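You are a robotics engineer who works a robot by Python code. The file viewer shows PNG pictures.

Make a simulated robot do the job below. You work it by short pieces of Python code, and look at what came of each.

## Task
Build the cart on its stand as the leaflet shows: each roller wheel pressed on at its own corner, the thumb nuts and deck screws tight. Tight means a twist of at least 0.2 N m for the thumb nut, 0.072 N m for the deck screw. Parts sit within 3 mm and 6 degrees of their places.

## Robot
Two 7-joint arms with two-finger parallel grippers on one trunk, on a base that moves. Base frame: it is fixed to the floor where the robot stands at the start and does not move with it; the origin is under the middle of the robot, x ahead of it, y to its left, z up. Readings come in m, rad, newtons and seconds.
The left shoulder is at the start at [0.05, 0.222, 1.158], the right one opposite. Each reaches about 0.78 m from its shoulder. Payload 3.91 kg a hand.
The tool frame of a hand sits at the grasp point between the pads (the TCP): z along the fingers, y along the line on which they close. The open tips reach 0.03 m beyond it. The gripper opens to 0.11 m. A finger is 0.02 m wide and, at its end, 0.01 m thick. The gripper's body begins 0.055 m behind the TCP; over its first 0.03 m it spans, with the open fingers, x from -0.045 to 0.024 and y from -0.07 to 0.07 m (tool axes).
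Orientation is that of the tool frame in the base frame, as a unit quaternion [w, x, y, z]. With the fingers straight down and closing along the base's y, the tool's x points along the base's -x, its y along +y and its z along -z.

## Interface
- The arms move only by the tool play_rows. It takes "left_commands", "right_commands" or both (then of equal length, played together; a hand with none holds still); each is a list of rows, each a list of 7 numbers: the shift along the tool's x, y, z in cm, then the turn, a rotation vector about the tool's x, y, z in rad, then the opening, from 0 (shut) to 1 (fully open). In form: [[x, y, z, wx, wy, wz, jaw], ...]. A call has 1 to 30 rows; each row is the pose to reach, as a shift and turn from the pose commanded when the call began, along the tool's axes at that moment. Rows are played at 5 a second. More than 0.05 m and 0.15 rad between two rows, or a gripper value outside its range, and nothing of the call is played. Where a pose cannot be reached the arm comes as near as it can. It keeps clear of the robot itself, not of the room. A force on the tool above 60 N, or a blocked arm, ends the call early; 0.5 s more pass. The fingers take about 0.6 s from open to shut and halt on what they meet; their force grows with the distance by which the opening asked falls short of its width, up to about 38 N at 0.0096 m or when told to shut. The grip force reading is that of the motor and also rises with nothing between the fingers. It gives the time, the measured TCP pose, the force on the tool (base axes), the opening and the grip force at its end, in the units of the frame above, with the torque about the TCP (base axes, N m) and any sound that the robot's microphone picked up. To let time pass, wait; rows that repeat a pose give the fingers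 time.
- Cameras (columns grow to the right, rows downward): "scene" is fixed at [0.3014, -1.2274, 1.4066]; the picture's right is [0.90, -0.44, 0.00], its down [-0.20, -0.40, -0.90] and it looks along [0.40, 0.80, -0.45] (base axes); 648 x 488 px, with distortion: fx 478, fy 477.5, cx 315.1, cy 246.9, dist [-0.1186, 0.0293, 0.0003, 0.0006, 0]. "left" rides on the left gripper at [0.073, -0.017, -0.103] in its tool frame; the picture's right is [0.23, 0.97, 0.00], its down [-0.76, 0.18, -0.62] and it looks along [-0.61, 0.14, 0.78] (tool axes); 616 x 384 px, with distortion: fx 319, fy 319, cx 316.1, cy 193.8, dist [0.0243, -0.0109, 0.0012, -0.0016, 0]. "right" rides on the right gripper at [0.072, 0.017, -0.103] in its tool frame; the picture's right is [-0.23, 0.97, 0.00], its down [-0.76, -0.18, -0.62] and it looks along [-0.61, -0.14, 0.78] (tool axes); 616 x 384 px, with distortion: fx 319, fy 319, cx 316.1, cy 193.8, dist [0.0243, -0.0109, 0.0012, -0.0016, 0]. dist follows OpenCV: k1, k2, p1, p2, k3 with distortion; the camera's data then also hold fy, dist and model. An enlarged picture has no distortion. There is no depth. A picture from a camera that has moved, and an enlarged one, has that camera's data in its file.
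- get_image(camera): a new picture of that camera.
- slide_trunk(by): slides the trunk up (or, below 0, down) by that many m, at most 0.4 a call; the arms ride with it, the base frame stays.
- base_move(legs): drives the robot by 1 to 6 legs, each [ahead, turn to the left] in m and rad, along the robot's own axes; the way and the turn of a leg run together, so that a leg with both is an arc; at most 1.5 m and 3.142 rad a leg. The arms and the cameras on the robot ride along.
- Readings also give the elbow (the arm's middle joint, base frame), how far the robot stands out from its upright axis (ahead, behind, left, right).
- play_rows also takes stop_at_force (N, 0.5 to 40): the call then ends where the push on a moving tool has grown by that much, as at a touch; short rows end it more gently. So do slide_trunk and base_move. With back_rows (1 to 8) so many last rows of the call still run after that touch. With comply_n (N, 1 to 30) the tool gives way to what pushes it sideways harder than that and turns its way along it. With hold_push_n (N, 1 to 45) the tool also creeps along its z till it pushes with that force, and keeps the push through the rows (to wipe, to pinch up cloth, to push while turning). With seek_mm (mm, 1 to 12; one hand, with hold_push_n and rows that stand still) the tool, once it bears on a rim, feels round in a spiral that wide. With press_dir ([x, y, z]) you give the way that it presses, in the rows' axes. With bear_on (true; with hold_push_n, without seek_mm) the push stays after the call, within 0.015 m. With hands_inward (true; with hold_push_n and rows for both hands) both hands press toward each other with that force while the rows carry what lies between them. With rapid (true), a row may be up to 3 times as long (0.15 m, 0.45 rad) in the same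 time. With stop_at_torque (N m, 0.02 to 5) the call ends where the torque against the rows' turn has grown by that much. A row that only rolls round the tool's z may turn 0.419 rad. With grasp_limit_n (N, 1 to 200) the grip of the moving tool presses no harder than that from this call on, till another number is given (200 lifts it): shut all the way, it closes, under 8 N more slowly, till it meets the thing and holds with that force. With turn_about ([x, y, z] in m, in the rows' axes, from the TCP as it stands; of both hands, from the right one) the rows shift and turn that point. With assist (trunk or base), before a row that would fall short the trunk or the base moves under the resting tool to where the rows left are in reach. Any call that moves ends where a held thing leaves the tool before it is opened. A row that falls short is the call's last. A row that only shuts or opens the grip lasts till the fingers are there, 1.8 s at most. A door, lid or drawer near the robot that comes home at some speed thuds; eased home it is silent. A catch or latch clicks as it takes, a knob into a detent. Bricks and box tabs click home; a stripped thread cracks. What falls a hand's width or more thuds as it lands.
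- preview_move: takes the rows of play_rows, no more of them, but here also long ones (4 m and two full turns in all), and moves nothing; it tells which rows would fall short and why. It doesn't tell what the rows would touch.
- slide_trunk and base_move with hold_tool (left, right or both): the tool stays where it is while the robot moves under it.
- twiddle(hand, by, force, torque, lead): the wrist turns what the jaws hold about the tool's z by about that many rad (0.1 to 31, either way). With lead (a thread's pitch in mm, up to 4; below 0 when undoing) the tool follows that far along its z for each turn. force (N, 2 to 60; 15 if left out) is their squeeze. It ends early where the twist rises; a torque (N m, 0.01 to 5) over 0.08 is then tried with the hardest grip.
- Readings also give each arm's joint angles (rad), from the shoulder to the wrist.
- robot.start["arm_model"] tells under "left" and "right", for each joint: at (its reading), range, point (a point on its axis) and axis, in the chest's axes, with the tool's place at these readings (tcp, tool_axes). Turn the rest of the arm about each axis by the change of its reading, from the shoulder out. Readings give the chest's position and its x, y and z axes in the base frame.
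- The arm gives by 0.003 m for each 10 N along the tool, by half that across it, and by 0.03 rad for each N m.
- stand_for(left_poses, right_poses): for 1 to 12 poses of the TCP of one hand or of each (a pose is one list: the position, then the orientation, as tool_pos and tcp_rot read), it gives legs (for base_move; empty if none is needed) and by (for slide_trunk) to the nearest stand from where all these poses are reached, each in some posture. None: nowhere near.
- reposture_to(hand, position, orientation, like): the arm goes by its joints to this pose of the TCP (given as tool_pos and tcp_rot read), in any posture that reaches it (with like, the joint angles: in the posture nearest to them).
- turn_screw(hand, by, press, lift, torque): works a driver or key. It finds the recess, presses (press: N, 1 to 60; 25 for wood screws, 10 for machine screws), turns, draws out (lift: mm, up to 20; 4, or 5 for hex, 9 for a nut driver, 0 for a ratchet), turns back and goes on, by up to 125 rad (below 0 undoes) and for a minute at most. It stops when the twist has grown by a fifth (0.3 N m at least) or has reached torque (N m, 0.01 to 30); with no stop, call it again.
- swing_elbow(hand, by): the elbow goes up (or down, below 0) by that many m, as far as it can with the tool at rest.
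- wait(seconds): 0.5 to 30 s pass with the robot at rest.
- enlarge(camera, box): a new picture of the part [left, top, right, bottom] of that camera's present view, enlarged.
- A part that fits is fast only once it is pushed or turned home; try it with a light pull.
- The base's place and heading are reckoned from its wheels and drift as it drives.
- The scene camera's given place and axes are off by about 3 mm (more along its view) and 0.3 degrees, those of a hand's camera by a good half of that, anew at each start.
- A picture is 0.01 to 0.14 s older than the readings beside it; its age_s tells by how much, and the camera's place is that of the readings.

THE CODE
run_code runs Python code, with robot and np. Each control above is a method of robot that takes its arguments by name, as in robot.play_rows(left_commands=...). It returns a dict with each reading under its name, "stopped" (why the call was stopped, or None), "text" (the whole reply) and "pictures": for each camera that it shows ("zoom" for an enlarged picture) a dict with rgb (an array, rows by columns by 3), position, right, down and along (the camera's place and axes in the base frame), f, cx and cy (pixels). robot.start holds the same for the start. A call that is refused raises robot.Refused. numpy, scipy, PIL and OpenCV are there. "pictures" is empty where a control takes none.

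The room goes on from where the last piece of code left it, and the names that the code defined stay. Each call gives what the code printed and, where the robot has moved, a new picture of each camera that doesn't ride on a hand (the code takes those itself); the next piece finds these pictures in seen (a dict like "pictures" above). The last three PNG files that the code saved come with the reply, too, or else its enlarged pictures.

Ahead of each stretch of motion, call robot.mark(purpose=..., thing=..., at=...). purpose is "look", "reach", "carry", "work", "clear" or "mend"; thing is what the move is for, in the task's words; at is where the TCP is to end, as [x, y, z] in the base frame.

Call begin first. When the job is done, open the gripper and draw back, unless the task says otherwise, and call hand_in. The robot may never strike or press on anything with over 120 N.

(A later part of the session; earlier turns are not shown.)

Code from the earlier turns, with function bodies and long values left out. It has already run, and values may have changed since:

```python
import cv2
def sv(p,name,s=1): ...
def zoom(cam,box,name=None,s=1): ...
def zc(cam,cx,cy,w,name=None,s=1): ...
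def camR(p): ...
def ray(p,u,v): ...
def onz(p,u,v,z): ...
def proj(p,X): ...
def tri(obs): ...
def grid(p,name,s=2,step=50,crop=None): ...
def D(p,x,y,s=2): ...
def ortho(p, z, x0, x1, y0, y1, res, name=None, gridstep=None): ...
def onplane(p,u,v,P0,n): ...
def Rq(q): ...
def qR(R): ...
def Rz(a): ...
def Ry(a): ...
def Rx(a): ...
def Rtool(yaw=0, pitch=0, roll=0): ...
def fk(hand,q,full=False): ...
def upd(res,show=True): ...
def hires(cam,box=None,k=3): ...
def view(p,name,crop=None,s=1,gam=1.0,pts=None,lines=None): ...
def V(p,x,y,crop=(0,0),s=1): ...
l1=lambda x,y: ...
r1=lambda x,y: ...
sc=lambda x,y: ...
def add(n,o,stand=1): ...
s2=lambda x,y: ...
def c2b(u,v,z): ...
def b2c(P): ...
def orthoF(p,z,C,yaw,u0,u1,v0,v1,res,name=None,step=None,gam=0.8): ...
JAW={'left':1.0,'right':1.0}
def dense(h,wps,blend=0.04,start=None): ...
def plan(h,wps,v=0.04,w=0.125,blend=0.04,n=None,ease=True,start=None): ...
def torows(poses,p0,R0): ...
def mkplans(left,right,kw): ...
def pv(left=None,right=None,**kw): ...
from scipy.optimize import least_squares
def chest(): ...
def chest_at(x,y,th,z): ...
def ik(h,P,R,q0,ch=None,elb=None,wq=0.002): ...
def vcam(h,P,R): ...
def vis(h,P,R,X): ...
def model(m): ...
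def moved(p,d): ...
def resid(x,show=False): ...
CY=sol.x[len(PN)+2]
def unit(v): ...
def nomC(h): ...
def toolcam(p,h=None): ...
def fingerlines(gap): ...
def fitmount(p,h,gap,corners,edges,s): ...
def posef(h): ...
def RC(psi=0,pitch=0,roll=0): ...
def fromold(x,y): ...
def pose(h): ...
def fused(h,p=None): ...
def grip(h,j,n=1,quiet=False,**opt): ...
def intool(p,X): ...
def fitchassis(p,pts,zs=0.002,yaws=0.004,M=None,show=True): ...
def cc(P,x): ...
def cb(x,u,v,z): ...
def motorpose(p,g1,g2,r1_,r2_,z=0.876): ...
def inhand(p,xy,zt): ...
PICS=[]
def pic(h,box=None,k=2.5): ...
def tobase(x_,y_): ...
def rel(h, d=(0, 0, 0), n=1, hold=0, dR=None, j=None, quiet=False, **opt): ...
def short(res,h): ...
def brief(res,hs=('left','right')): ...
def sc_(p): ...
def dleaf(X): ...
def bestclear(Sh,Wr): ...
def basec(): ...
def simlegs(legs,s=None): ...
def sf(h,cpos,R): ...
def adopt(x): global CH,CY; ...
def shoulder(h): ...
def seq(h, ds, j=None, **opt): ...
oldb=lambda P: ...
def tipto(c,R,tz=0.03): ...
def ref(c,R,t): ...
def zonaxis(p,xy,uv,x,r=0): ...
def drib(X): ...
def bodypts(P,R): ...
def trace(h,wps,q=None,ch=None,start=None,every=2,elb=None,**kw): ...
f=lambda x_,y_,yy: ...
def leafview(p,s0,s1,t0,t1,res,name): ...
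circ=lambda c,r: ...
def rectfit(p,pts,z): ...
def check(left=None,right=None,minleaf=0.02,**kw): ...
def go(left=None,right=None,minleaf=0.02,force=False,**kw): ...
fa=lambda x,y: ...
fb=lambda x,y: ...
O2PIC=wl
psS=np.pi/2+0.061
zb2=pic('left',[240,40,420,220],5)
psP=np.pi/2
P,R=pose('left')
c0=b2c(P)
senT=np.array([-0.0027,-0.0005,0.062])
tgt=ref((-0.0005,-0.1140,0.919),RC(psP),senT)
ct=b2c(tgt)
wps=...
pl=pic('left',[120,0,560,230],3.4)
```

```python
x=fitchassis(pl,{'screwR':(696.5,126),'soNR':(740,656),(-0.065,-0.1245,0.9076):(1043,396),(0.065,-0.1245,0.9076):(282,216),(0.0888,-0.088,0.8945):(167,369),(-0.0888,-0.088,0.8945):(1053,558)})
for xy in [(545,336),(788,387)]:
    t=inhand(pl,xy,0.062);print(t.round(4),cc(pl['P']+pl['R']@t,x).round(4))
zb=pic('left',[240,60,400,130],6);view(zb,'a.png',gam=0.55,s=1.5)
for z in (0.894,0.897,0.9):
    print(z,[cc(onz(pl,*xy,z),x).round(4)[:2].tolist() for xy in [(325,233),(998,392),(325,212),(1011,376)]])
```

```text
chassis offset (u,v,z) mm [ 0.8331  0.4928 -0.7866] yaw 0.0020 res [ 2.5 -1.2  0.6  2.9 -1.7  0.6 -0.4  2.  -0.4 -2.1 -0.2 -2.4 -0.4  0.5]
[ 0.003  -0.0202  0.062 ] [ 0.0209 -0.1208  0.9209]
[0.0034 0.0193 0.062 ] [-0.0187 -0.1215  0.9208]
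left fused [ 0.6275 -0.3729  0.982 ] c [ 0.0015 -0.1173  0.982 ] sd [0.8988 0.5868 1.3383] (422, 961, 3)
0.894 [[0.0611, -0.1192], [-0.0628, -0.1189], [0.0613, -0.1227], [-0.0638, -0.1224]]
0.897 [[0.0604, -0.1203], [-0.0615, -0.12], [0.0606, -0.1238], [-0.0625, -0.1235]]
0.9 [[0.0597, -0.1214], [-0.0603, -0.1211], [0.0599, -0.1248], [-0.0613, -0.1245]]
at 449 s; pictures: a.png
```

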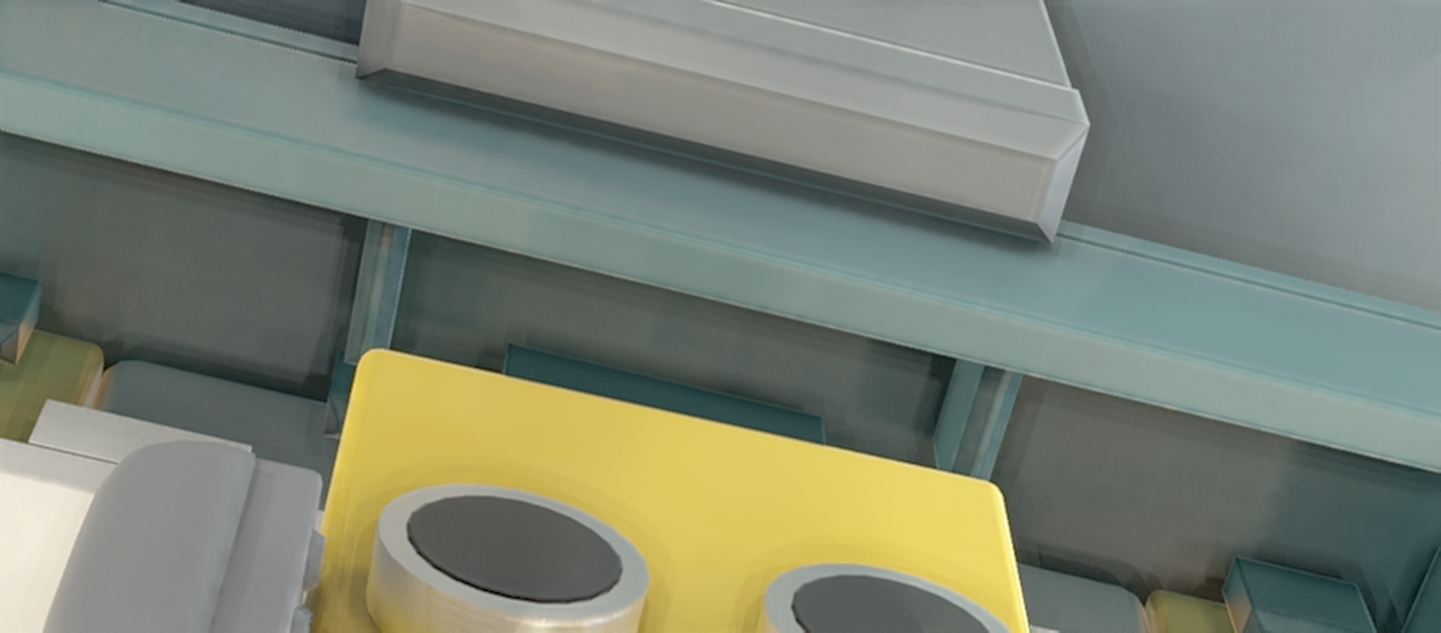

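```python
f=lambda x_,y_:((x_+.5)/1.5-.5,(y_+.5)/1.5-.5)
print('back rib foot',[cc(onz(zb,*f(*xy),0.8823),x).round(4).tolist() for xy in [(510,344),(822,418)]])
print('near side rib foot',[cc(onz(zb,*f(*xy),0.8823),x).round(4).tolist() for xy in [(958,358),(934,437)]])
for z in (0.89,0.894,0.897):
  print(z,'side rib tops',[cc(onz(zb,*f(*xy),z),x).round(4)[:2].tolist() for xy in [(370,218),(411,228),(346,362),(985,366),(1023,374)]])
print('wall inner top',[cc(onz(zb,*f(*xy),0.8995),x).round(4)[:2].tolist() for xy in [(370,218),(1023,374)]])
```

```text
back rib foot [[0.0114, -0.1078, 0.8831], [-0.0122, -0.1076, 0.8831]]
near side rib foot [[-0.0206, -0.1144, 0.8831], [-0.0207, -0.1081, 0.8831]]
0.89 side rib tops [[0.0227, -0.1174], [0.0198, -0.1174], [0.0227, -0.107], [-0.0212, -0.1171], [-0.024, -0.1172]]
0.894 side rib tops [[0.0226, -0.1189], [0.0198, -0.1189], [0.0225, -0.1087], [-0.0205, -0.1186], [-0.0232, -0.1187]]
0.897 side rib tops [[0.0225, -0.12], [0.0197, -0.12], [0.0225, -0.1099], [-0.0199, -0.1197], [-0.0226, -0.1198]]
wall inner top [[0.0224, -0.121], [-0.022, -0.1207]]
at 449 s; pictures: none, as the robot has not moved
```

```python
def seqr(h,ds,rz=0,j=None,**opt):
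    P,R=pose(h);j=JAW[h] if j is None else j
    res=robot.play_rows(**{h+'_commands':[[float(a) for a in R.T@(Rz(CY)@np.array(d,float))*100]+[0,0,float(rz),j] for d in ds]},**opt);upd(res,False);JAW[h]=j;short(res,h);return res
seqr('left',[(-0.0005,0.0005,-0.005),(-0.001,0.001,-0.011),(-0.001,0.001,-0.016),(-0.001,0.001,-0.018)],rz=0.012)
pl=pic('left',[180,20,460,160],5);view(pl,'a.png',gam=0.6)
```

```text
t 450.1 stops so far: 2
   left c [ 0.0017 -0.1157  0.9636] z [ 0.0036 -0.0016 -1.    ] F(uvz) [-0.1 -0.8  0.6] T [0.003 0.03  0.   ] gap 0.0389 37.8 []
left fused [ 0.6269 -0.3712  0.9643] c [ 0.0011 -0.1156  0.9643] sd [1.0249 0.1144 1.0426] (703, 1403, 3)
at 450 s; pictures: scene, a.png
```

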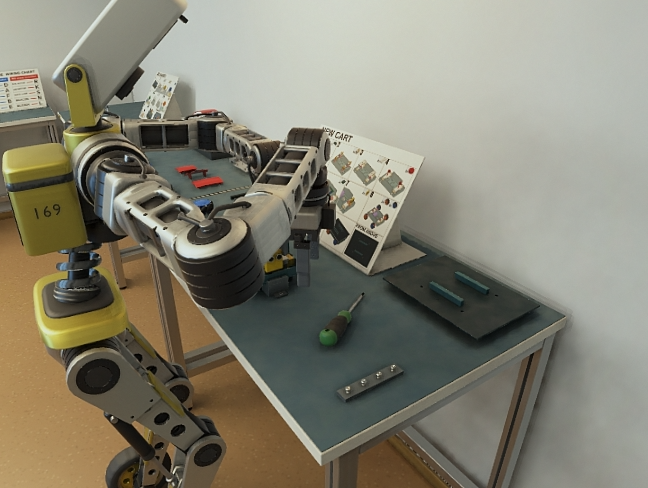

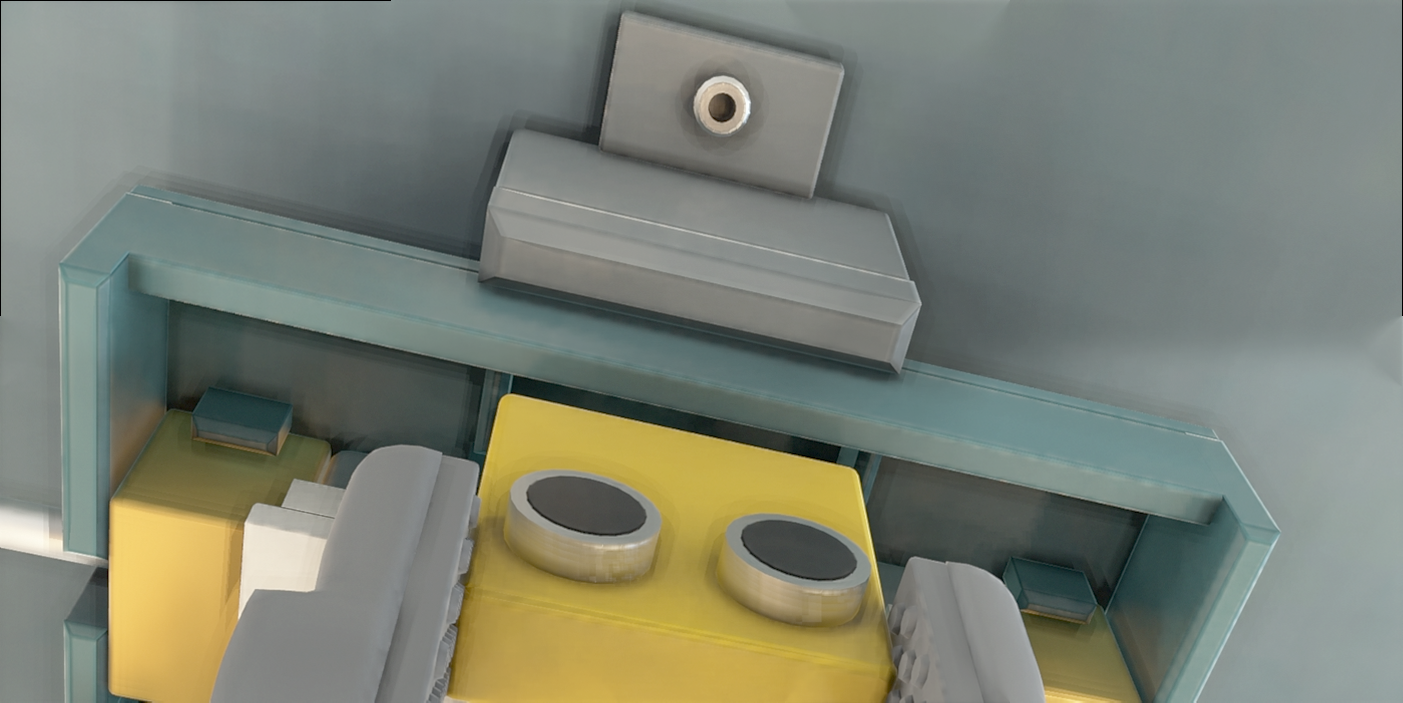

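```python
x=fitchassis(pl,{'screwR':(722,106),(-0.065,-0.1245,0.9076):(1280,531),(0.065,-0.1245,0.9076):(59,264)},zs=0.001)
for xy in [(502,391),(858,468)]:
    t=inhand(pl,xy,0.062);print(t.round(4),cc(pl['P']+pl['R']@t,x).round(4))
print('wall',[cc(onz(pl,*xy,0.8995),x).round(4)[:2].tolist() for xy in [(131,290),(1208,524)]])
print('ribs',[cc(onz(pl,*xy,0.893),x).round(4)[:2].tolist() for xy in [(487,370),(513,375),(859,451),(882,456)]])
```

```text
chassis offset (u,v,z) mm [ 1.2824  0.6366 -0.5076] yaw 0.0001 res [ 3.  -2.1 -1.7  0.3 -1.   1.5 -0.5  0. ]
[ 0.0032 -0.0203  0.062 ] [ 0.0203 -0.1197  0.9029]
[0.0034 0.0192 0.062 ] [-0.0192 -0.1196  0.9028]
wall [[0.0598, -0.1208], [-0.0608, -0.1207]]
ribs [[0.0226, -0.1179], [0.0196, -0.1179], [-0.0207, -0.1178], [-0.0235, -0.1178]]
at 450 s; pictures: none, as the robot has not moved
```

```python
ds=[(-0.0007,-0.0002,-0.001)]+[(-0.0007,-0.0002,-0.001-0.003*i) for i in range(1,10)]
res=seq('left',ds,stop_at_force=8)
pl=pic('left',[180,20,460,200],4);view(pl,'a.png',gam=0.6)
print(cc(pl['P']+pl['R']@senT,x))
```

```text
t 452.6 stops so far: 2 | stopped in row 10 (left hand): the force on the tool changed by as much as was asked; the commanded pose now lies on the row's line, as far along as the tool got
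   left c [ 0.0006 -0.1161  0.9434] z [ 0.0035 -0.0023 -1.    ] F(uvz) [0.3 0.9 2.1] T [ 0.031  0.007 -0.01 ] gap 0.0389 37.8 []
left fused [ 0.6258 -0.372   0.944 ] c [-0.0001 -0.1163  0.944 ] sd [0.9181 0.4206 0.8455] (723, 1123, 3)
[-0.0007 -0.1144  0.8825]
at 453 s; pictures: scene, a.png
```

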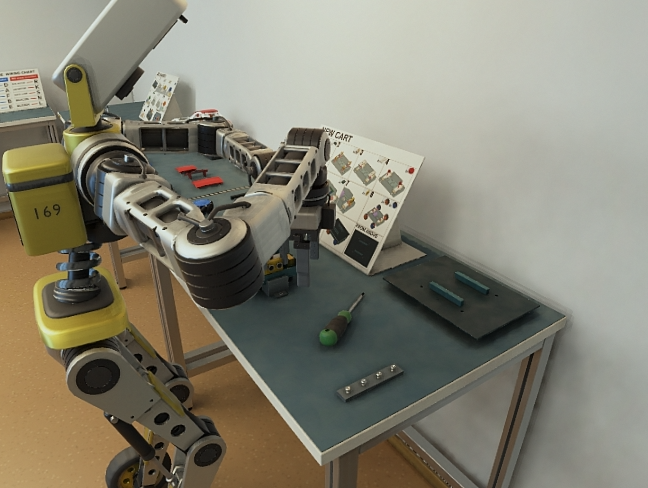

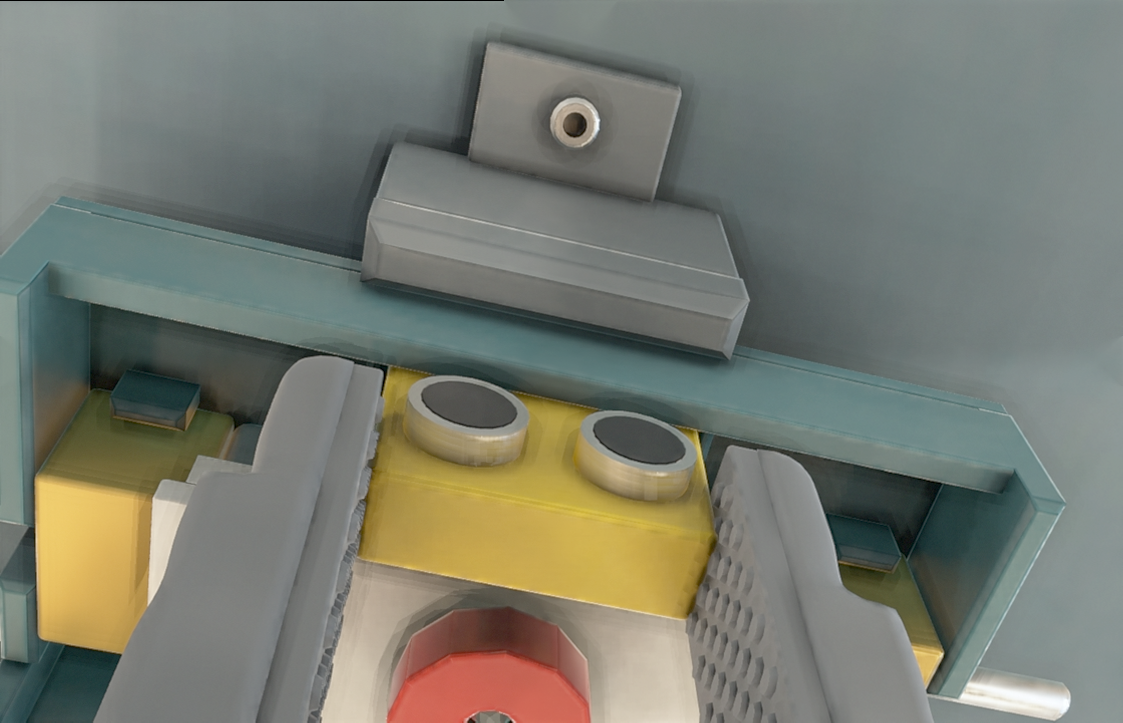

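```python
def capmask(p,col,seed):
    a=p['rgb'];hsv=cv2.cvtColor(a,cv2.COLOR_RGB2HSV).astype(int)
    if col=='o': m=(hsv[...,0]>5)&(hsv[...,0]<22)&(hsv[...,1]>120)&(hsv[...,2]>130)
    else: m=(hsv[...,0]>100)&(hsv[...,0]<125)&(hsv[...,1]>40)&(hsv[...,2]>110)
    m=cv2.morphologyEx(m.astype(np.uint8),cv2.MORPH_OPEN,np.ones((5,5)))
    n,l=cv2.connectedComponents(m);m=(l==l[int(seed[1]),int(seed[0])]).astype(np.uint8)
    c=max(cv2.findContours(m,cv2.RETR_EXTERNAL,cv2.CHAIN_APPROX_NONE)[0],key=len)[:,0,:].astype(float)
    H,W=m.shape
    return c[(c[:,0]>3)&(c[:,1]>3)&(c[:,0]<W-4)&(c[:,1]<H-4)]
def circ(X):
    so=least_squares(lambda q:np.linalg.norm(X-q[:2],axis=1)-q[2],[*X.mean(0),0.027],loss='cauchy',f_scale=0.0003,x_scale=1e-3);return so.x,np.median(abs(so.fun))
co=capmask(O2PIC,'o',(260,220));cbl=capmask(O2PIC,'b',(1400,585))
for z in (0.872,0.876,0.880):
    print(z,[circ(np.array([b2c(onz(O2PIC,*xy,z))[:2] for xy in c[::5]])) for c in (co,cbl)])
for i,p in enumerate(PICS):
  for n,w in dict(O1=(-0.049,0.228),B1=(-0.092,0.334),B2=(0.032,0.424),O2=(0.348,0.385)).items():
    X=c2b(*w,0.874);uv=proj(p,X)[0]; H,W=p['rgb'].shape[:2]
    d=(X-np.array(p['position']))@np.array(p['along'])
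    if d>0 and 0<uv[0]<W and 0<uv[1]<H: print(n,i,uv.round(0),W,H,round(d,3),b2c(np.array(p['position'])).round(3))
view(O2PIC,'a.png',crop=(60,0,500,400),s=2.5,gam=0.6)
```

```text
0.872 [(array([0.3452, 0.3909, 0.0279]), np.float64(6.75430094999041e-05)), (array([0.0243, 0.429 , 0.0178]), np.float64(0.00010696191941768872))]
0.876 [(array([0.3431, 0.3887, 0.0273]), np.float64(6.589404846130131e-05)), (array([0.0299, 0.4258, 0.0174]), np.float64(0.0001054599314150844))]
0.88 [(array([0.341 , 0.3865, 0.0266]), np.float64(6.424463622959481e-05)), (array([0.0355, 0.4227, 0.0169]), np.float64(0.00010391057507239988))]
O1 3 [998. 192.] 1051 578 0.195 [0.065 0.168 1.071]
B1 3 [995. 526.] 1051 578 0.262 [0.065 0.168 1.071]
O1 8 [872. 153.] 989 509 0.255 [-0.087  0.131  1.135]
O1 31 [988. 731.] 1380 753 0.28 [-0.009  0.014  1.066]
O1 42 [811. 405.] 815 553 0.174 [0.061 0.135 1.013]
O1 44 [1166.    9.] 1354 554 0.277 [-0.005  0.043  1.194]
B2 44 [1302.  356.] 1354 554 0.377 [-0.005  0.043  1.194]
O2 55 [448. 648.] 1539 755 0.273 [0.11  0.425 1.054]
B2 64 [1382.  616.] 1539 629 0.245 [0.258 0.299 1.039]
O2 64 [243. 201.] 1539 629 0.165 [0.258 0.299 1.039]
at 453 s; pictures: a.png
```

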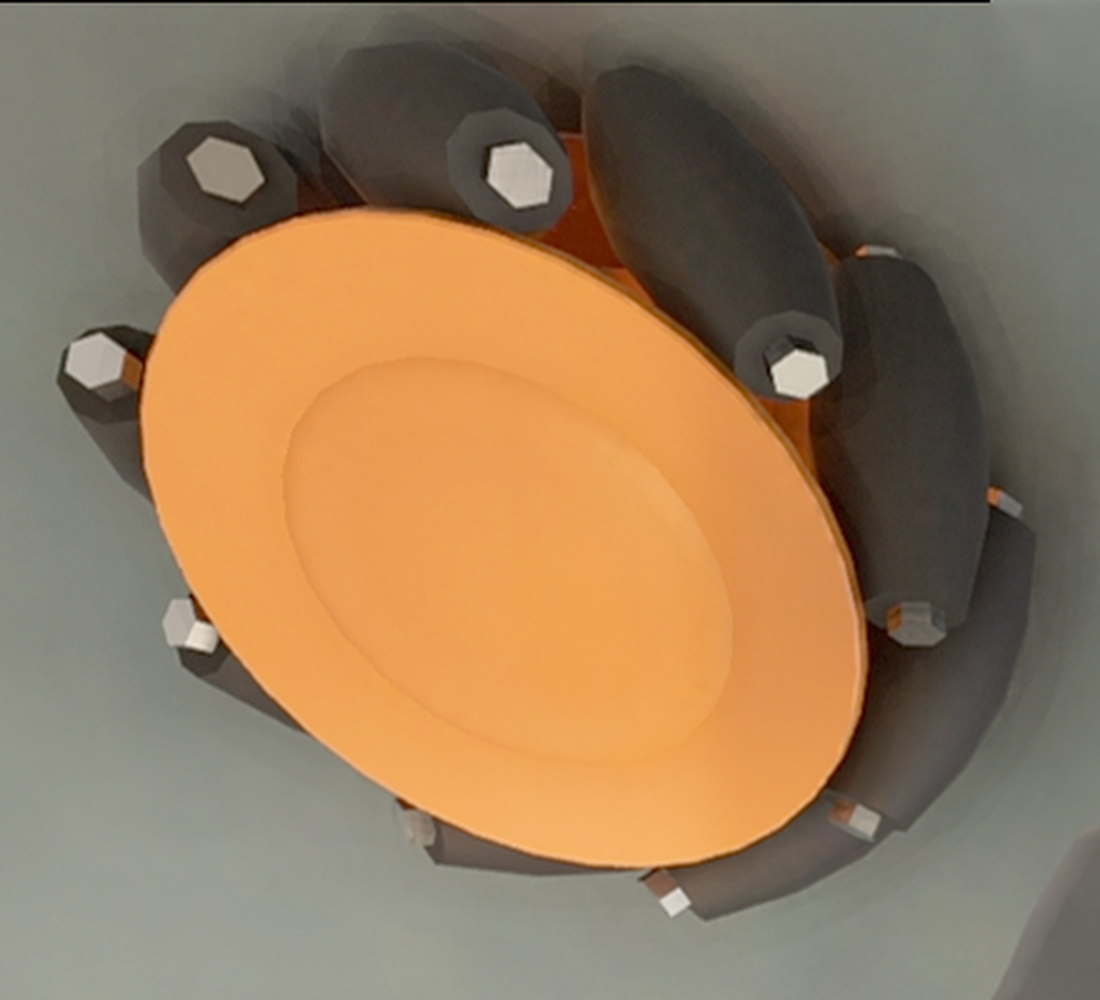

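```python
view(PICS[44],'a.png',crop=(1150,0,1354,450),s=2,gam=0.7)
view(PICS[3],'b.png',crop=(850,60,1051,578),s=2,gam=0.7)
view(O2PIC,'c.png',crop=(1220,470,1539,629),s=3,gam=0.9)
cs={}
for k,(i,col,seed) in dict(O1a=(3,'o',(998,192)),O1b=(8,'o',(872,153)),O1c=(44,'o',(1166,15)),B2=(44,'b',(1310,340)),B1=(3,'b',(995,526))).items():
    try:
        c=capmask(PICS[i],col,seed);cs[k]=c
        for z in (0.872,0.876,0.880): print(k,z,len(c),circ(np.array([b2c(onz(PICS[i],*xy,z))[:2] for xy in c[::3]])))
    except Exception as e: print(k,e)
```

```text
O1a 0.872 397 (array([-0.053 ,  0.2275,  0.0277]), np.float64(8.178560939740842e-05))
O1a 0.876 397 (array([-0.0506,  0.2263,  0.0271]), np.float64(8.003258815430375e-05))
O1a 0.88 397 (array([-0.0482,  0.2251,  0.0266]), np.float64(7.828373556421908e-05))
O1b 0.872 441 (array([-0.0489,  0.2263,  0.0274]), np.float64(8.760645147487534e-05))
O1b 0.876 441 (array([-0.0495,  0.2248,  0.027 ]), np.float64(8.637187629636014e-05))
O1b 0.88 441 (array([-0.0501,  0.2234,  0.0265]), np.float64(8.513489186915552e-05))
O1c 0.872 210 (array([-0.0506,  0.2286,  0.0272]), np.float64(0.00010677435998252341))
O1c 0.876 210 (array([-0.05  ,  0.2262,  0.0269]), np.float64(0.00010547897698050777))
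O1c 0.88 210 (array([-0.0494,  0.2239,  0.0265]), np.float64(0.00010418252377433941))
B2 0.872 239 (array([0.0341, 0.4277, 0.027 ]), np.float64(0.00018915936678930677))
B2 0.876 239 (array([0.0336, 0.4229, 0.0267]), np.float64(0.00018699875410355636))
B2 0.88 239 (array([0.0331, 0.4181, 0.0263]), np.float64(0.00018483616816035095))
B1 0.872 197 (array([-0.0948,  0.339 ,  0.0275]), np.float64(8.679406964578855e-05))
B1 0.876 197 (array([-0.0916,  0.3355,  0.0269]), np.float64(8.524363449217975e-05))
B1 0.88 197 (array([-0.0883,  0.3321,  0.0264]), np.float64(8.368234193215085e-05))
at 453 s; pictures: a.png, b.png, c.png
```

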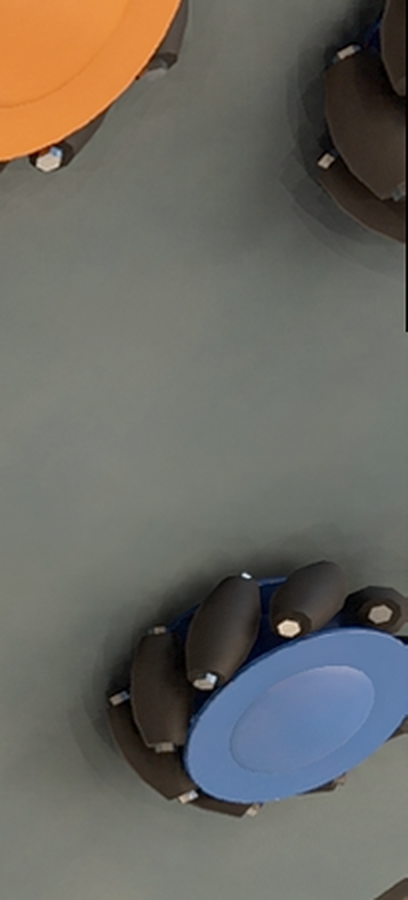

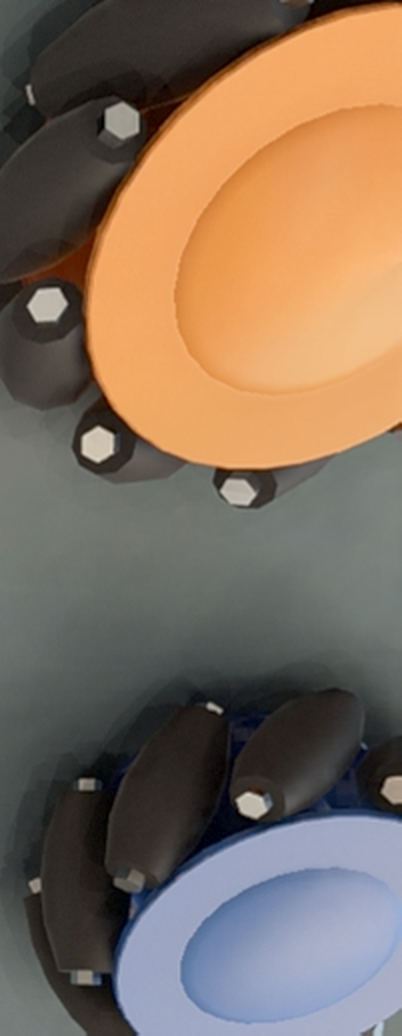

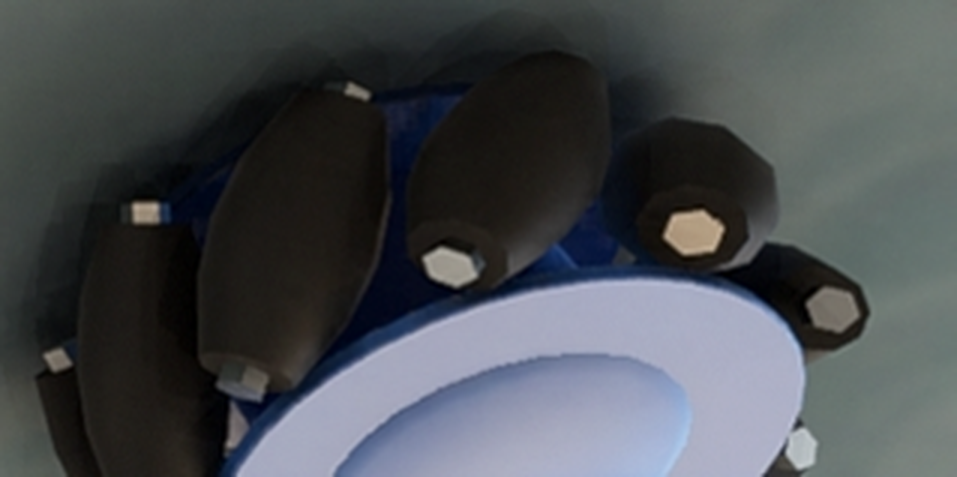

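```python
lam=np.radians(64);sW=0.016;zc=0.869
def Rpick(f,lam=lam): return RC(np.pi+f,-lam)
def Rmount(bu,phi,lam=lam):
    b=np.array([bu,0,0.]);d=np.array([0,-np.sin(phi),-np.cos(phi)])
    z=np.cos(lam)*b+np.sin(lam)*d;x_=-np.sin(lam)*b+np.cos(lam)*d
    return Rz(CY)@np.column_stack([x_,np.cross(z,x_),z])
print((Rz(-CY)@Rpick(0)).round(3));print((Rz(-CY)@Rmount(-1,0)).round(3));print((Rz(-CY)@RC(np.pi,np.pi/2-lam)).round(3))
WH=dict(O1=(-0.050,0.226),B1=(-0.0916,0.3355),B2=(0.032,0.424),O2=(0.343,0.3887))
cT=np.array([0,0,sW])
P,R=pose('left');c0=b2c(P)
for f in (0.3,0.6):
    print('f',f)
    wps=[(c2b(c0[0],c0[1],1.0),RC(psP),0.5),(c2b(0.05,0.15,1.02),RC(2.4,-0.3),0.7),(c2b(0.2,0.33,0.99),Rpick(f,0.9),0.85),(ref((*WH['O2'],zc+0.05),Rpick(f),cT),Rpick(f),0.85),(ref((*WH['O2'],zc),Rpick(f),cT),Rpick(f),0.85)]
    q=trace('left',wps,blend=0.03,every=3)
    print(check(left=wps,blend=0.03))
```

```text
[[ 0.438 -0.     0.899]
 [-0.    -1.    -0.   ]
 [ 0.899  0.    -0.438]]
[[ 0.899  0.    -0.438]
 [ 0.    -1.     0.   ]
 [-0.438  0.    -0.899]]
[[ 0.899 -0.    -0.438]
 [-0.    -1.     0.   ]
 [-0.438  0.    -0.899]]
f 0.3
0 [-0.    -0.116  0.966] q [ 1.52 -0.2  -1.54  1.44 -1.63  1.6   0.08] err 0.000 elb [0.   0.17 1.15] leaf: fore 0.327 body 0.223 cam 0.283 rib 0.206 lowz 1.021 maxu 0.052
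3 [ 0.017 -0.028  1.007] q [ 1.56  0.14 -1.45  1.8  -1.62  1.61  0.37] err 0.000 elb [0.02 0.28 1.16] leaf: fore 0.325 body 0.230 cam 0.279 rib 0.194 lowz 1.055 maxu 0.070
6 [0.038 0.085 1.015] q [ 1.52  0.58 -1.38  2.1  -1.67  1.55  0.58] err 0.000 elb [-0.02  0.4   1.15] leaf: fore 0.350 body 0.221 cam 0.259 rib 0.194 lowz 1.057 maxu 0.085
9 [0.07  0.174 1.016] q [ 1.48  0.92 -1.35  2.22 -1.8   1.46  0.69] err 0.000 elb [-0.08  0.48  1.15] leaf: fore 0.345 body 0.208 cam 0.241 rib 0.173 lowz 1.049 maxu 0.100
12 [0.117 0.23  1.007] q [ 1.41  1.05 -1.37  2.21 -2.09  1.37  0.89] err 0.000 elb [-0.12  0.5   1.14] leaf: fore 0.326 body 0.190 cam 0.220 rib 0.171 lowz 1.025 maxu 0.121
15 [0.164 0.286 0.997] q [ 1.33  1.1  -1.39  2.14 -2.39  1.31  1.16] err 0.000 elb [-0.13  0.51  1.13] leaf: fore 0.296 body 0.155 cam 0.207 rib 0.136 lowz 1.003 maxu 0.146
18 [0.231 0.343 0.974] q [ 1.24  1.04 -1.42  1.89 -2.7   1.19  1.38] err 0.000 elb [-0.12  0.5   1.11] leaf: fore 0.233 body 0.092 cam 0.185 rib 0.128 lowz 0.970 maxu 0.217
21 [0.326 0.383 0.919] q [ 1.79  0.61 -2.56  1.36 -2.86  0.7   2.24] err 0.002 elb [-0.03  0.41  1.2 ] leaf: fore 0.148 body 0.064 cam 0.151 rib 0.140 lowz 0.903 maxu 0.305
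23 [0.329 0.384 0.876] q [ 1.67  0.54 -2.56  1.24 -2.86  0.68  2.29] err 0.011 elb [-0.02  0.4   1.17] leaf: fore 0.126 body 0.060 cam 0.146 rib 0.144 lowz 0.860 maxu 0.307
left end c [0.3293 0.3845 0.876 ] box [-0.    -0.116  0.876] [0.329 0.384 1.018] leaf min 0.060 (row 23) lowest 0.860 24 rows
left hand would fall short: row 22, 23, 24 (row 22: joint 3, 5 at its end (1 is at the shoulder); short by 0.006 m and 0.017 rad; another posture of the arm reaches the last pose; with assist the robot looks for a place from which the rows are in reach)
False
f 0.6
0 [-0.    -0.116  0.966] q [ 1.52 -0.2  -1.54  1.44 -1.63  1.6   0.08] err 0.000 elb [0.   0.17 1.15] leaf: fore 0.327 body 0.223 cam 0.284 rib 0.206 lowz 1.021 maxu 0.052
3 [ 0.017 -0.027  1.007] q [ 1.56  0.15 -1.45  1.8  -1.62  1.61  0.37] err 0.000 elb [0.01 0.28 1.16] leaf: fore 0.325 body 0.230 cam 0.279 rib 0.194 lowz 1.055 maxu 0.070
6 [0.038 0.085 1.015] q [ 1.52  0.59 -1.38  2.1  -1.67  1.55  0.58] err 0.000 elb [-0.02  0.4   1.15] leaf: fore 0.350 body 0.221 cam 0.259 rib 0.193 lowz 1.057 maxu 0.085
9 [0.067 0.17  1.017] q [ 1.49  0.9  -1.35  2.22 -1.79  1.48  0.72] err 0.000 elb [-0.08  0.47  1.15] leaf: fore 0.347 body 0.211 cam 0.243 rib 0.175 lowz 1.050 maxu 0.097
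12 [0.105 0.216 1.009] q [ 1.45  0.98 -1.39  2.22 -2.06  1.47  0.97] err 0.000 elb [-0.1   0.49  1.14] leaf: fore 0.334 body 0.198 cam 0.226 rib 0.175 lowz 1.030 maxu 0.111
15 [0.144 0.262 1.001] q [ 1.4   1.   -1.42  2.17 -2.32  1.5   1.24] err 0.000 elb [-0.1   0.49  1.13] leaf: fore 0.308 body 0.167 cam 0.211 rib 0.138 lowz 1.011 maxu 0.133
18 [0.182 0.308 0.994] q [ 1.35  0.96 -1.45  2.03 -2.55  1.56  1.5 ] err 0.000 elb [-0.1   0.49  1.12] leaf: fore 0.267 body 0.121 cam 0.202 rib 0.116 lowz 0.995 maxu 0.183
21 [0.265 0.355 0.958] q [ 1.28  0.84 -1.5   1.64 -2.8   1.38  1.61] err 0.000 elb [-0.07  0.46  1.1 ] leaf: fore 0.172 body 0.042 cam 0.154 rib 0.105 lowz 0.949 maxu 0.267
24 [0.331 0.381 0.89 ] q [ 1.35  0.62 -1.87  1.17 -2.86  1.05  1.87] err 0.000 elb [-0.04  0.41  1.1 ] leaf: fore 0.090 body 0.035 cam 0.123 rib 0.111 lowz 0.874 maxu 0.328
25 [0.331 0.381 0.876] q [ 1.35  0.6  -1.92  1.14 -2.86  1.03  1.91] err 0.000 elb [-0.03  0.4   1.1 ] leaf: fore 0.084 body 0.040 cam 0.122 rib 0.113 lowz 0.860 maxu 0.328
left end c [0.3311 0.3806 0.876 ] box [-0.    -0.116  0.876] [0.331 0.381 1.018] leaf min 0.028 (row 23) lowest 0.860 26 rows
True
at 453 s; pictures: scene
```

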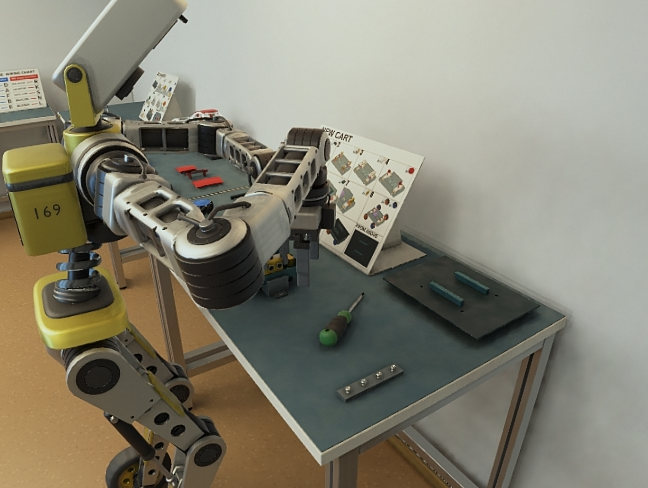

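```python
inT=np.array([0,0,sW])+ (zc-0.850)*np.array([-np.sin(lam),0,np.cos(lam)])   # centre of the wheel's inner face, tool frame
for f in (-0.35,-0.55):
    print('f',f)
    wps=[(c2b(c0[0],c0[1],1.0),RC(psP),0.5),(c2b(0.05,0.2,1.02),RC(1.9,-0.3),0.7),(c2b(0.2,0.41,0.99),Rpick(f,0.85),0.85),(ref((*WH['O2'],zc+0.05),Rpick(f),cT),Rpick(f),0.85),(ref((*WH['O2'],zc),Rpick(f),cT),Rpick(f),0.85)]
    q=trace('left',wps,blend=0.03,every=3)
    print(check(left=wps,blend=0.03))
Rm=Rmount(-1,0.38)
w2=[(ref((*WH['O2'],zc+0.05),Rpick(f),cT),Rpick(f),0),(c2b(0.17,0.38,1.0),Rpick(f,0.7),0),(c2b(0.08,0.15,1.03),RC(np.pi,0.0),0),(ref((0.093,-0.088,0.99),Rm,inT),Rm,0),(ref((0.093,-0.088,0.8945),Rm,inT),Rm,0)]
q=trace('left',w2,q=q,start=wps[-1][:2],blend=0.03,every=2)
```

```text
f -0.35
0 [-0.    -0.116  0.965] q [ 1.52 -0.2  -1.54  1.44 -1.63  1.6   0.08] err 0.000 elb [0.   0.17 1.15] leaf: fore 0.327 body 0.223 cam 0.283 rib 0.206 lowz 1.020 maxu 0.052
3 [ 0.014 -0.028  1.006] q [ 1.55  0.14 -1.44  1.79 -1.59  1.62  0.18] err 0.000 elb [0.02 0.27 1.16] leaf: fore 0.324 body 0.232 cam 0.289 rib 0.195 lowz 1.056 maxu 0.067
6 [0.032 0.087 1.013] q [ 1.5   0.59 -1.36  2.06 -1.58  1.56  0.12] err 0.000 elb [-0.02  0.4   1.15] leaf: fore 0.338 body 0.220 cam 0.275 rib 0.196 lowz 1.058 maxu 0.085
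9 [0.054 0.2   1.019] q [ 1.43  1.03 -1.26  2.14 -1.51  1.46 -0.11] err 0.000 elb [-0.11  0.5   1.14] leaf: fore 0.328 body 0.205 cam 0.259 rib 0.169 lowz 1.057 maxu 0.104
12 [0.106 0.278 1.009] q [ 1.32  1.27 -1.23  2.06 -1.58  1.18 -0.14] err 0.000 elb [-0.17  0.53  1.14] leaf: fore 0.325 body 0.185 cam 0.225 rib 0.190 lowz 1.032 maxu 0.141
15 [0.158 0.351 0.998] q [ 1.22  1.38 -1.24  1.91 -1.63  0.88 -0.08] err 0.000 elb [-0.21  0.54  1.14] leaf: fore 0.332 body 0.200 cam 0.229 rib 0.212 lowz 1.009 maxu 0.171
18 [0.229 0.406 0.976] q [ 1.13  1.3  -1.27  1.65 -1.69  0.55 -0.  ] err 0.000 elb [-0.19  0.54  1.13] leaf: fore 0.314 body 0.169 cam 0.241 rib 0.216 lowz 0.974 maxu 0.220
21 [0.327 0.394 0.918] q [ 0.99  0.93 -1.15  1.13 -1.31  0.32 -0.6 ] err 0.000 elb [-0.11  0.48  1.06] leaf: fore 0.241 body 0.120 cam 0.198 rib 0.190 lowz 0.902 maxu 0.308
23 [0.329 0.394 0.876] q [ 0.87  0.83 -1.01  1.   -1.18  0.32 -0.86] err 0.000 elb [-0.11  0.46  1.03] leaf: fore 0.231 body 0.122 cam 0.195 rib 0.191 lowz 0.860 maxu 0.311
left end c [0.3295 0.3936 0.876 ] box [-0.    -0.116  0.876] [0.329 0.406 1.019] leaf min 0.120 (row 21) lowest 0.860 24 rows
True
f -0.55
0 [-0.    -0.116  0.965] q [ 1.52 -0.2  -1.54  1.44 -1.63  1.6   0.08] err 0.000 elb [0.   0.17 1.15] leaf: fore 0.327 body 0.223 cam 0.283 rib 0.206 lowz 1.020 maxu 0.052
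3 [ 0.014 -0.029  1.006] q [ 1.55  0.14 -1.44  1.78 -1.59  1.62  0.17] err 0.000 elb [0.02 0.27 1.16] leaf: fore 0.324 body 0.232 cam 0.289 rib 0.195 lowz 1.056 maxu 0.067
6 [0.032 0.085 1.013] q [ 1.5   0.58 -1.36  2.06 -1.58  1.56  0.12] err 0.000 elb [-0.02  0.4   1.15] leaf: fore 0.338 body 0.220 cam 0.275 rib 0.197 lowz 1.058 maxu 0.085
9 [0.053 0.197 1.019] q [ 1.43  1.02 -1.27  2.14 -1.51  1.46 -0.11] err 0.000 elb [-0.11  0.5   1.14] leaf: fore 0.328 body 0.206 cam 0.260 rib 0.169 lowz 1.057 maxu 0.103
12 [0.112 0.287 1.008] q [ 1.3   1.28 -1.22  2.   -1.52  1.16 -0.26] err 0.000 elb [-0.18  0.53  1.14] leaf: fore 0.322 body 0.182 cam 0.222 rib 0.192 lowz 1.030 maxu 0.148
15 [0.174 0.373 0.995] q [ 1.18  1.37 -1.22  1.76 -1.42  0.83 -0.38] err 0.000 elb [-0.2   0.54  1.14] leaf: fore 0.338 body 0.202 cam 0.236 rib 0.225 lowz 1.003 maxu 0.189
18 [0.265 0.403 0.958] q [ 1.06  1.15 -1.18  1.35 -1.17  0.58 -0.71] err 0.000 elb [-0.15  0.52  1.1 ] leaf: fore 0.302 body 0.157 cam 0.227 rib 0.217 lowz 0.951 maxu 0.265
21 [0.331 0.396 0.889] q [ 0.94  0.78 -0.96  0.81 -0.91  0.62 -1.28] err 0.000 elb [-0.09  0.45  1.04] leaf: fore 0.260 body 0.134 cam 0.207 rib 0.205 lowz 0.873 maxu 0.325
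22 [0.331 0.396 0.876] q [ 0.92  0.75 -0.94  0.76 -0.89  0.63 -1.33] err 0.000 elb [-0.09  0.44  1.03] leaf: fore 0.258 body 0.135 cam 0.207 rib 0.205 lowz 0.860 maxu 0.325
left end c [0.3307 0.3962 0.876 ] box [-0.    -0.116  0.876] [0.331 0.407 1.019] leaf min 0.134 (row 20) lowest 0.860 23 rows
True
0 [0.331 0.396 0.898] q [ 0.95  0.8  -0.97  0.83 -0.92  0.62 -1.24] err 0.000 elb [-0.1   0.46  1.04] leaf: fore 0.261 body 0.134 cam 0.208 rib 0.204 lowz 0.881 maxu 0.325
2 [0.28  0.391 0.949] q [ 1.1   1.09 -1.23  1.29 -1.16  0.55 -0.72] err 0.000 elb [-0.14  0.51  1.1 ] leaf: fore 0.283 body 0.139 cam 0.209 rib 0.202 lowz 0.942 maxu 0.280
4 [0.209 0.384 0.982] q [ 1.28  1.3  -1.37  1.65 -1.44  0.72 -0.3 ] err 0.000 elb [-0.18  0.54  1.14] leaf: fore 0.318 body 0.175 cam 0.225 rib 0.211 lowz 0.988 maxu 0.217
6 [0.156 0.345 1.005] q [ 1.41  1.33 -1.38  1.9  -1.65  1.02  0.14] err 0.000 elb [-0.19  0.54  1.15] leaf: fore 0.323 body 0.193 cam 0.219 rib 0.197 lowz 1.024 maxu 0.171
8 [0.131 0.281 1.013] q [ 1.49  1.14 -1.39  1.99 -1.73  1.32  0.57] err 0.000 elb [-0.14  0.52  1.15] leaf: fore 0.304 body 0.183 cam 0.193 rib 0.164 lowz 1.044 maxu 0.149
10 [0.106 0.216 1.021] q [ 1.56  0.9  -1.41  1.97 -1.65  1.57  0.93] err 0.000 elb [-0.08  0.47  1.16] leaf: fore 0.300 body 0.187 cam 0.187 rib 0.157 lowz 1.064 maxu 0.127
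12 [0.084 0.148 1.028] q [ 1.6   0.63 -1.42  1.85 -1.5   1.71  1.22] err 0.000 elb [-0.03  0.41  1.17] leaf: fore 0.295 body 0.203 cam 0.186 rib 0.162 lowz 1.082 maxu 0.123
14 [0.093 0.07  1.021] q [ 1.55  0.4  -1.4   1.59 -1.4   1.67  1.19] err 0.000 elb [0.   0.35 1.16] leaf: fore 0.256 body 0.179 cam 0.152 rib 0.145 lowz 1.064 maxu 0.163
16 [ 0.106 -0.008  1.012] q [ 1.5   0.16 -1.37  1.25 -1.31  1.65  1.08] err 0.000 elb [0.01 0.28 1.14] leaf: fore 0.211 body 0.152 cam 0.115 rib 0.117 lowz 1.043 maxu 0.204
18 [ 0.118 -0.079  0.99 ] q [ 1.45 -0.12 -1.34  0.8  -1.25  1.65  0.87] err 0.000 elb [0.01 0.2  1.13] leaf: fore 0.161 body 0.120 cam 0.075 rib 0.078 lowz 1.008 maxu 0.241
20 [ 0.119 -0.083  0.922] q [ 1.34 -0.16 -1.39  0.7  -1.3   1.57  0.76] err 0.000 elb [0.   0.19 1.1 ] leaf: fore 0.124 body 0.084 cam 0.039 rib 0.075 lowz 0.939 maxu 0.242
21 [ 0.119 -0.083  0.908] q [ 1.32 -0.17 -1.4   0.68 -1.31  1.55  0.73] err 0.000 elb [-0.    0.18  1.09] leaf: fore 0.117 body 0.077 cam 0.032 rib 0.079 lowz 0.925 maxu 0.242
at 453 s; pictures: scene
```

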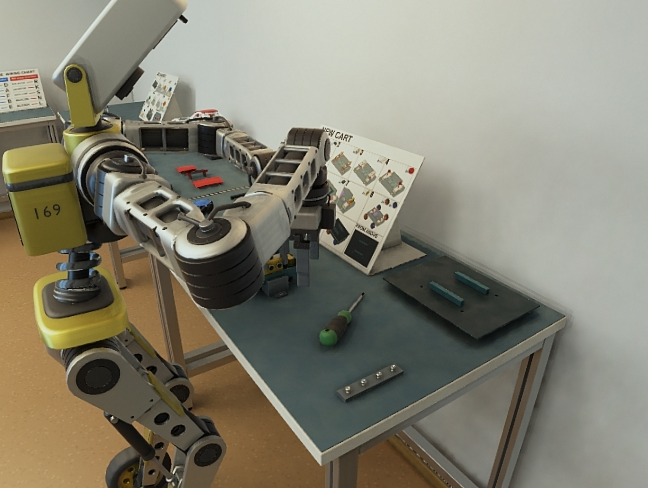

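```python
zr_=sc_(hires('scene',[255,120,355,295],6))
Pr,Rr=pose('right')
grid=[[Pr+Rr@[a,0,z] for z in (0.03,-0.24)] for a in (-0.1,-0.075,-0.05,0,0.05,0.075,0.1)]+[[Pr+Rr@[a,0,z] for a in (-0.1,0.1)] for z in (0.03,0,-0.055,-0.1,-0.15,-0.19)]
view(zr_,'a.png',lines=[np.array(g) for g in grid],gam=0.7)
d=np.array(zr_['along']);print(Rr.T@unit(Pr-np.array(zr_['position'])))
```

```text
[0.1404 0.8776 0.4585]
at 453 s; pictures: a.png
```

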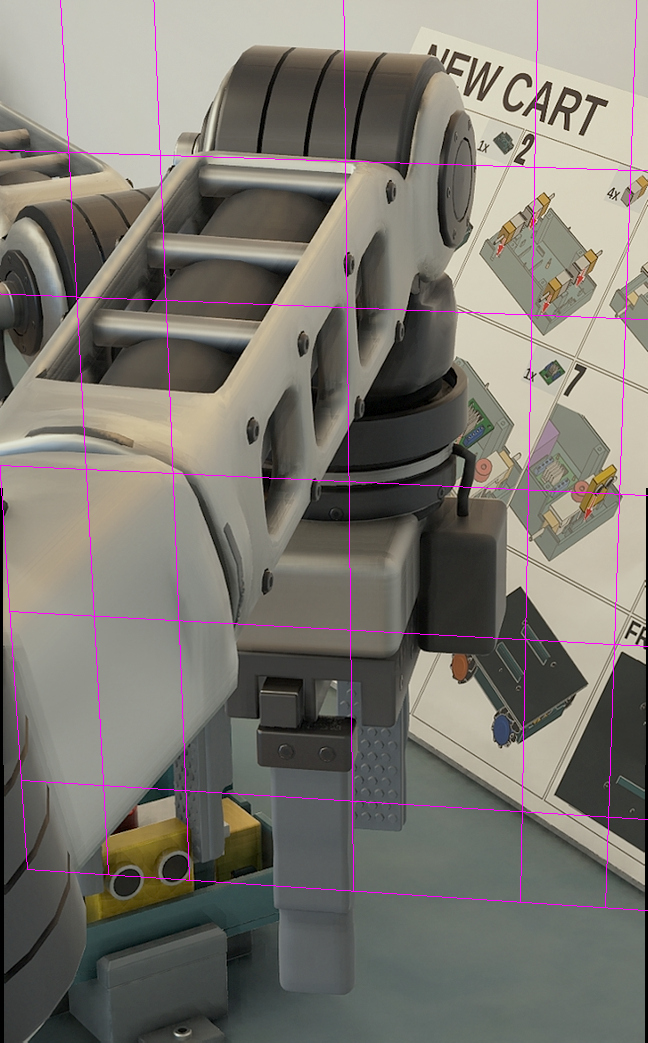

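```python
f=-0.5
robot.mark(purpose='clear',thing='sensor',at=list(c2b(c0[0],c0[1],1.0)))
grip('left',0.44)
P,R=pose('left');c0=b2c(P)
robot.mark(purpose='reach',thing='orange roller wheel',at=list(ref((*WH['O2'],zc),Rpick(f),cT)))
wps=[(c2b(c0[0],c0[1],1.0),RC(psP),0.44),(c2b(0.05,0.2,1.02),RC(1.9,-0.3),0.7),(c2b(0.2,0.41,0.99),Rpick(f,0.85),0.85),(ref((*WH['O2'],zc+0.04),Rpick(f),cT),Rpick(f),0.85)]
go(left=wps,blend=0.03)
pl=pic('left',[100,0,520,250],3.4);view(pl,'a.png',gam=0.8)
zs2=sc_(hires('scene',[215,110,335,215],6));view(zs2,'b.png',s=1.5)
```

```text
t 453.2 stops so far: 2
   left c [-0.0011 -0.117   0.943 ] z [ 0.0037 -0.0014 -1.    ] F(uvz) [-1.  -0.2  0.6] T [ 0.013  0.029 -0.02 ] gap 0.0486 0.0 [('left_mean force', [0.04, 0.08, 0.23]), ('right_mean force', [-0.03, -0.24, -0.36])]
      q [1.48, -0.202, -1.583, 1.436, -1.663, 1.564, 0.075] elb [0.0021 0.175  1.1388]
left end c [0.3304 0.3956 0.916 ] box [-0.001 -0.117  0.916] [0.33  0.407 1.019] leaf min 0.130 (row 21) lowest 0.900 22 rows
t 458.1 stops so far: 2
   left c [0.3306 0.394  0.9162] z [ 0.7856 -0.4351 -0.4399] F(uvz) [ 0.2  0.2 -0.5] T [-0.016  0.042  0.01 ] gap 0.093 0.0 []
      q [0.963, 0.848, -1.002, 0.941, -1.005, 0.548, -1.077] elb [-0.1012  0.4667  1.0507]
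left fused [0.9001 0.171  0.916 ] c [0.3303 0.3945 0.916 ] sd [0.556  0.7203 0.3148] (854, 1430, 3)
at 458 s; pictures: scene, a.png, b.png
```

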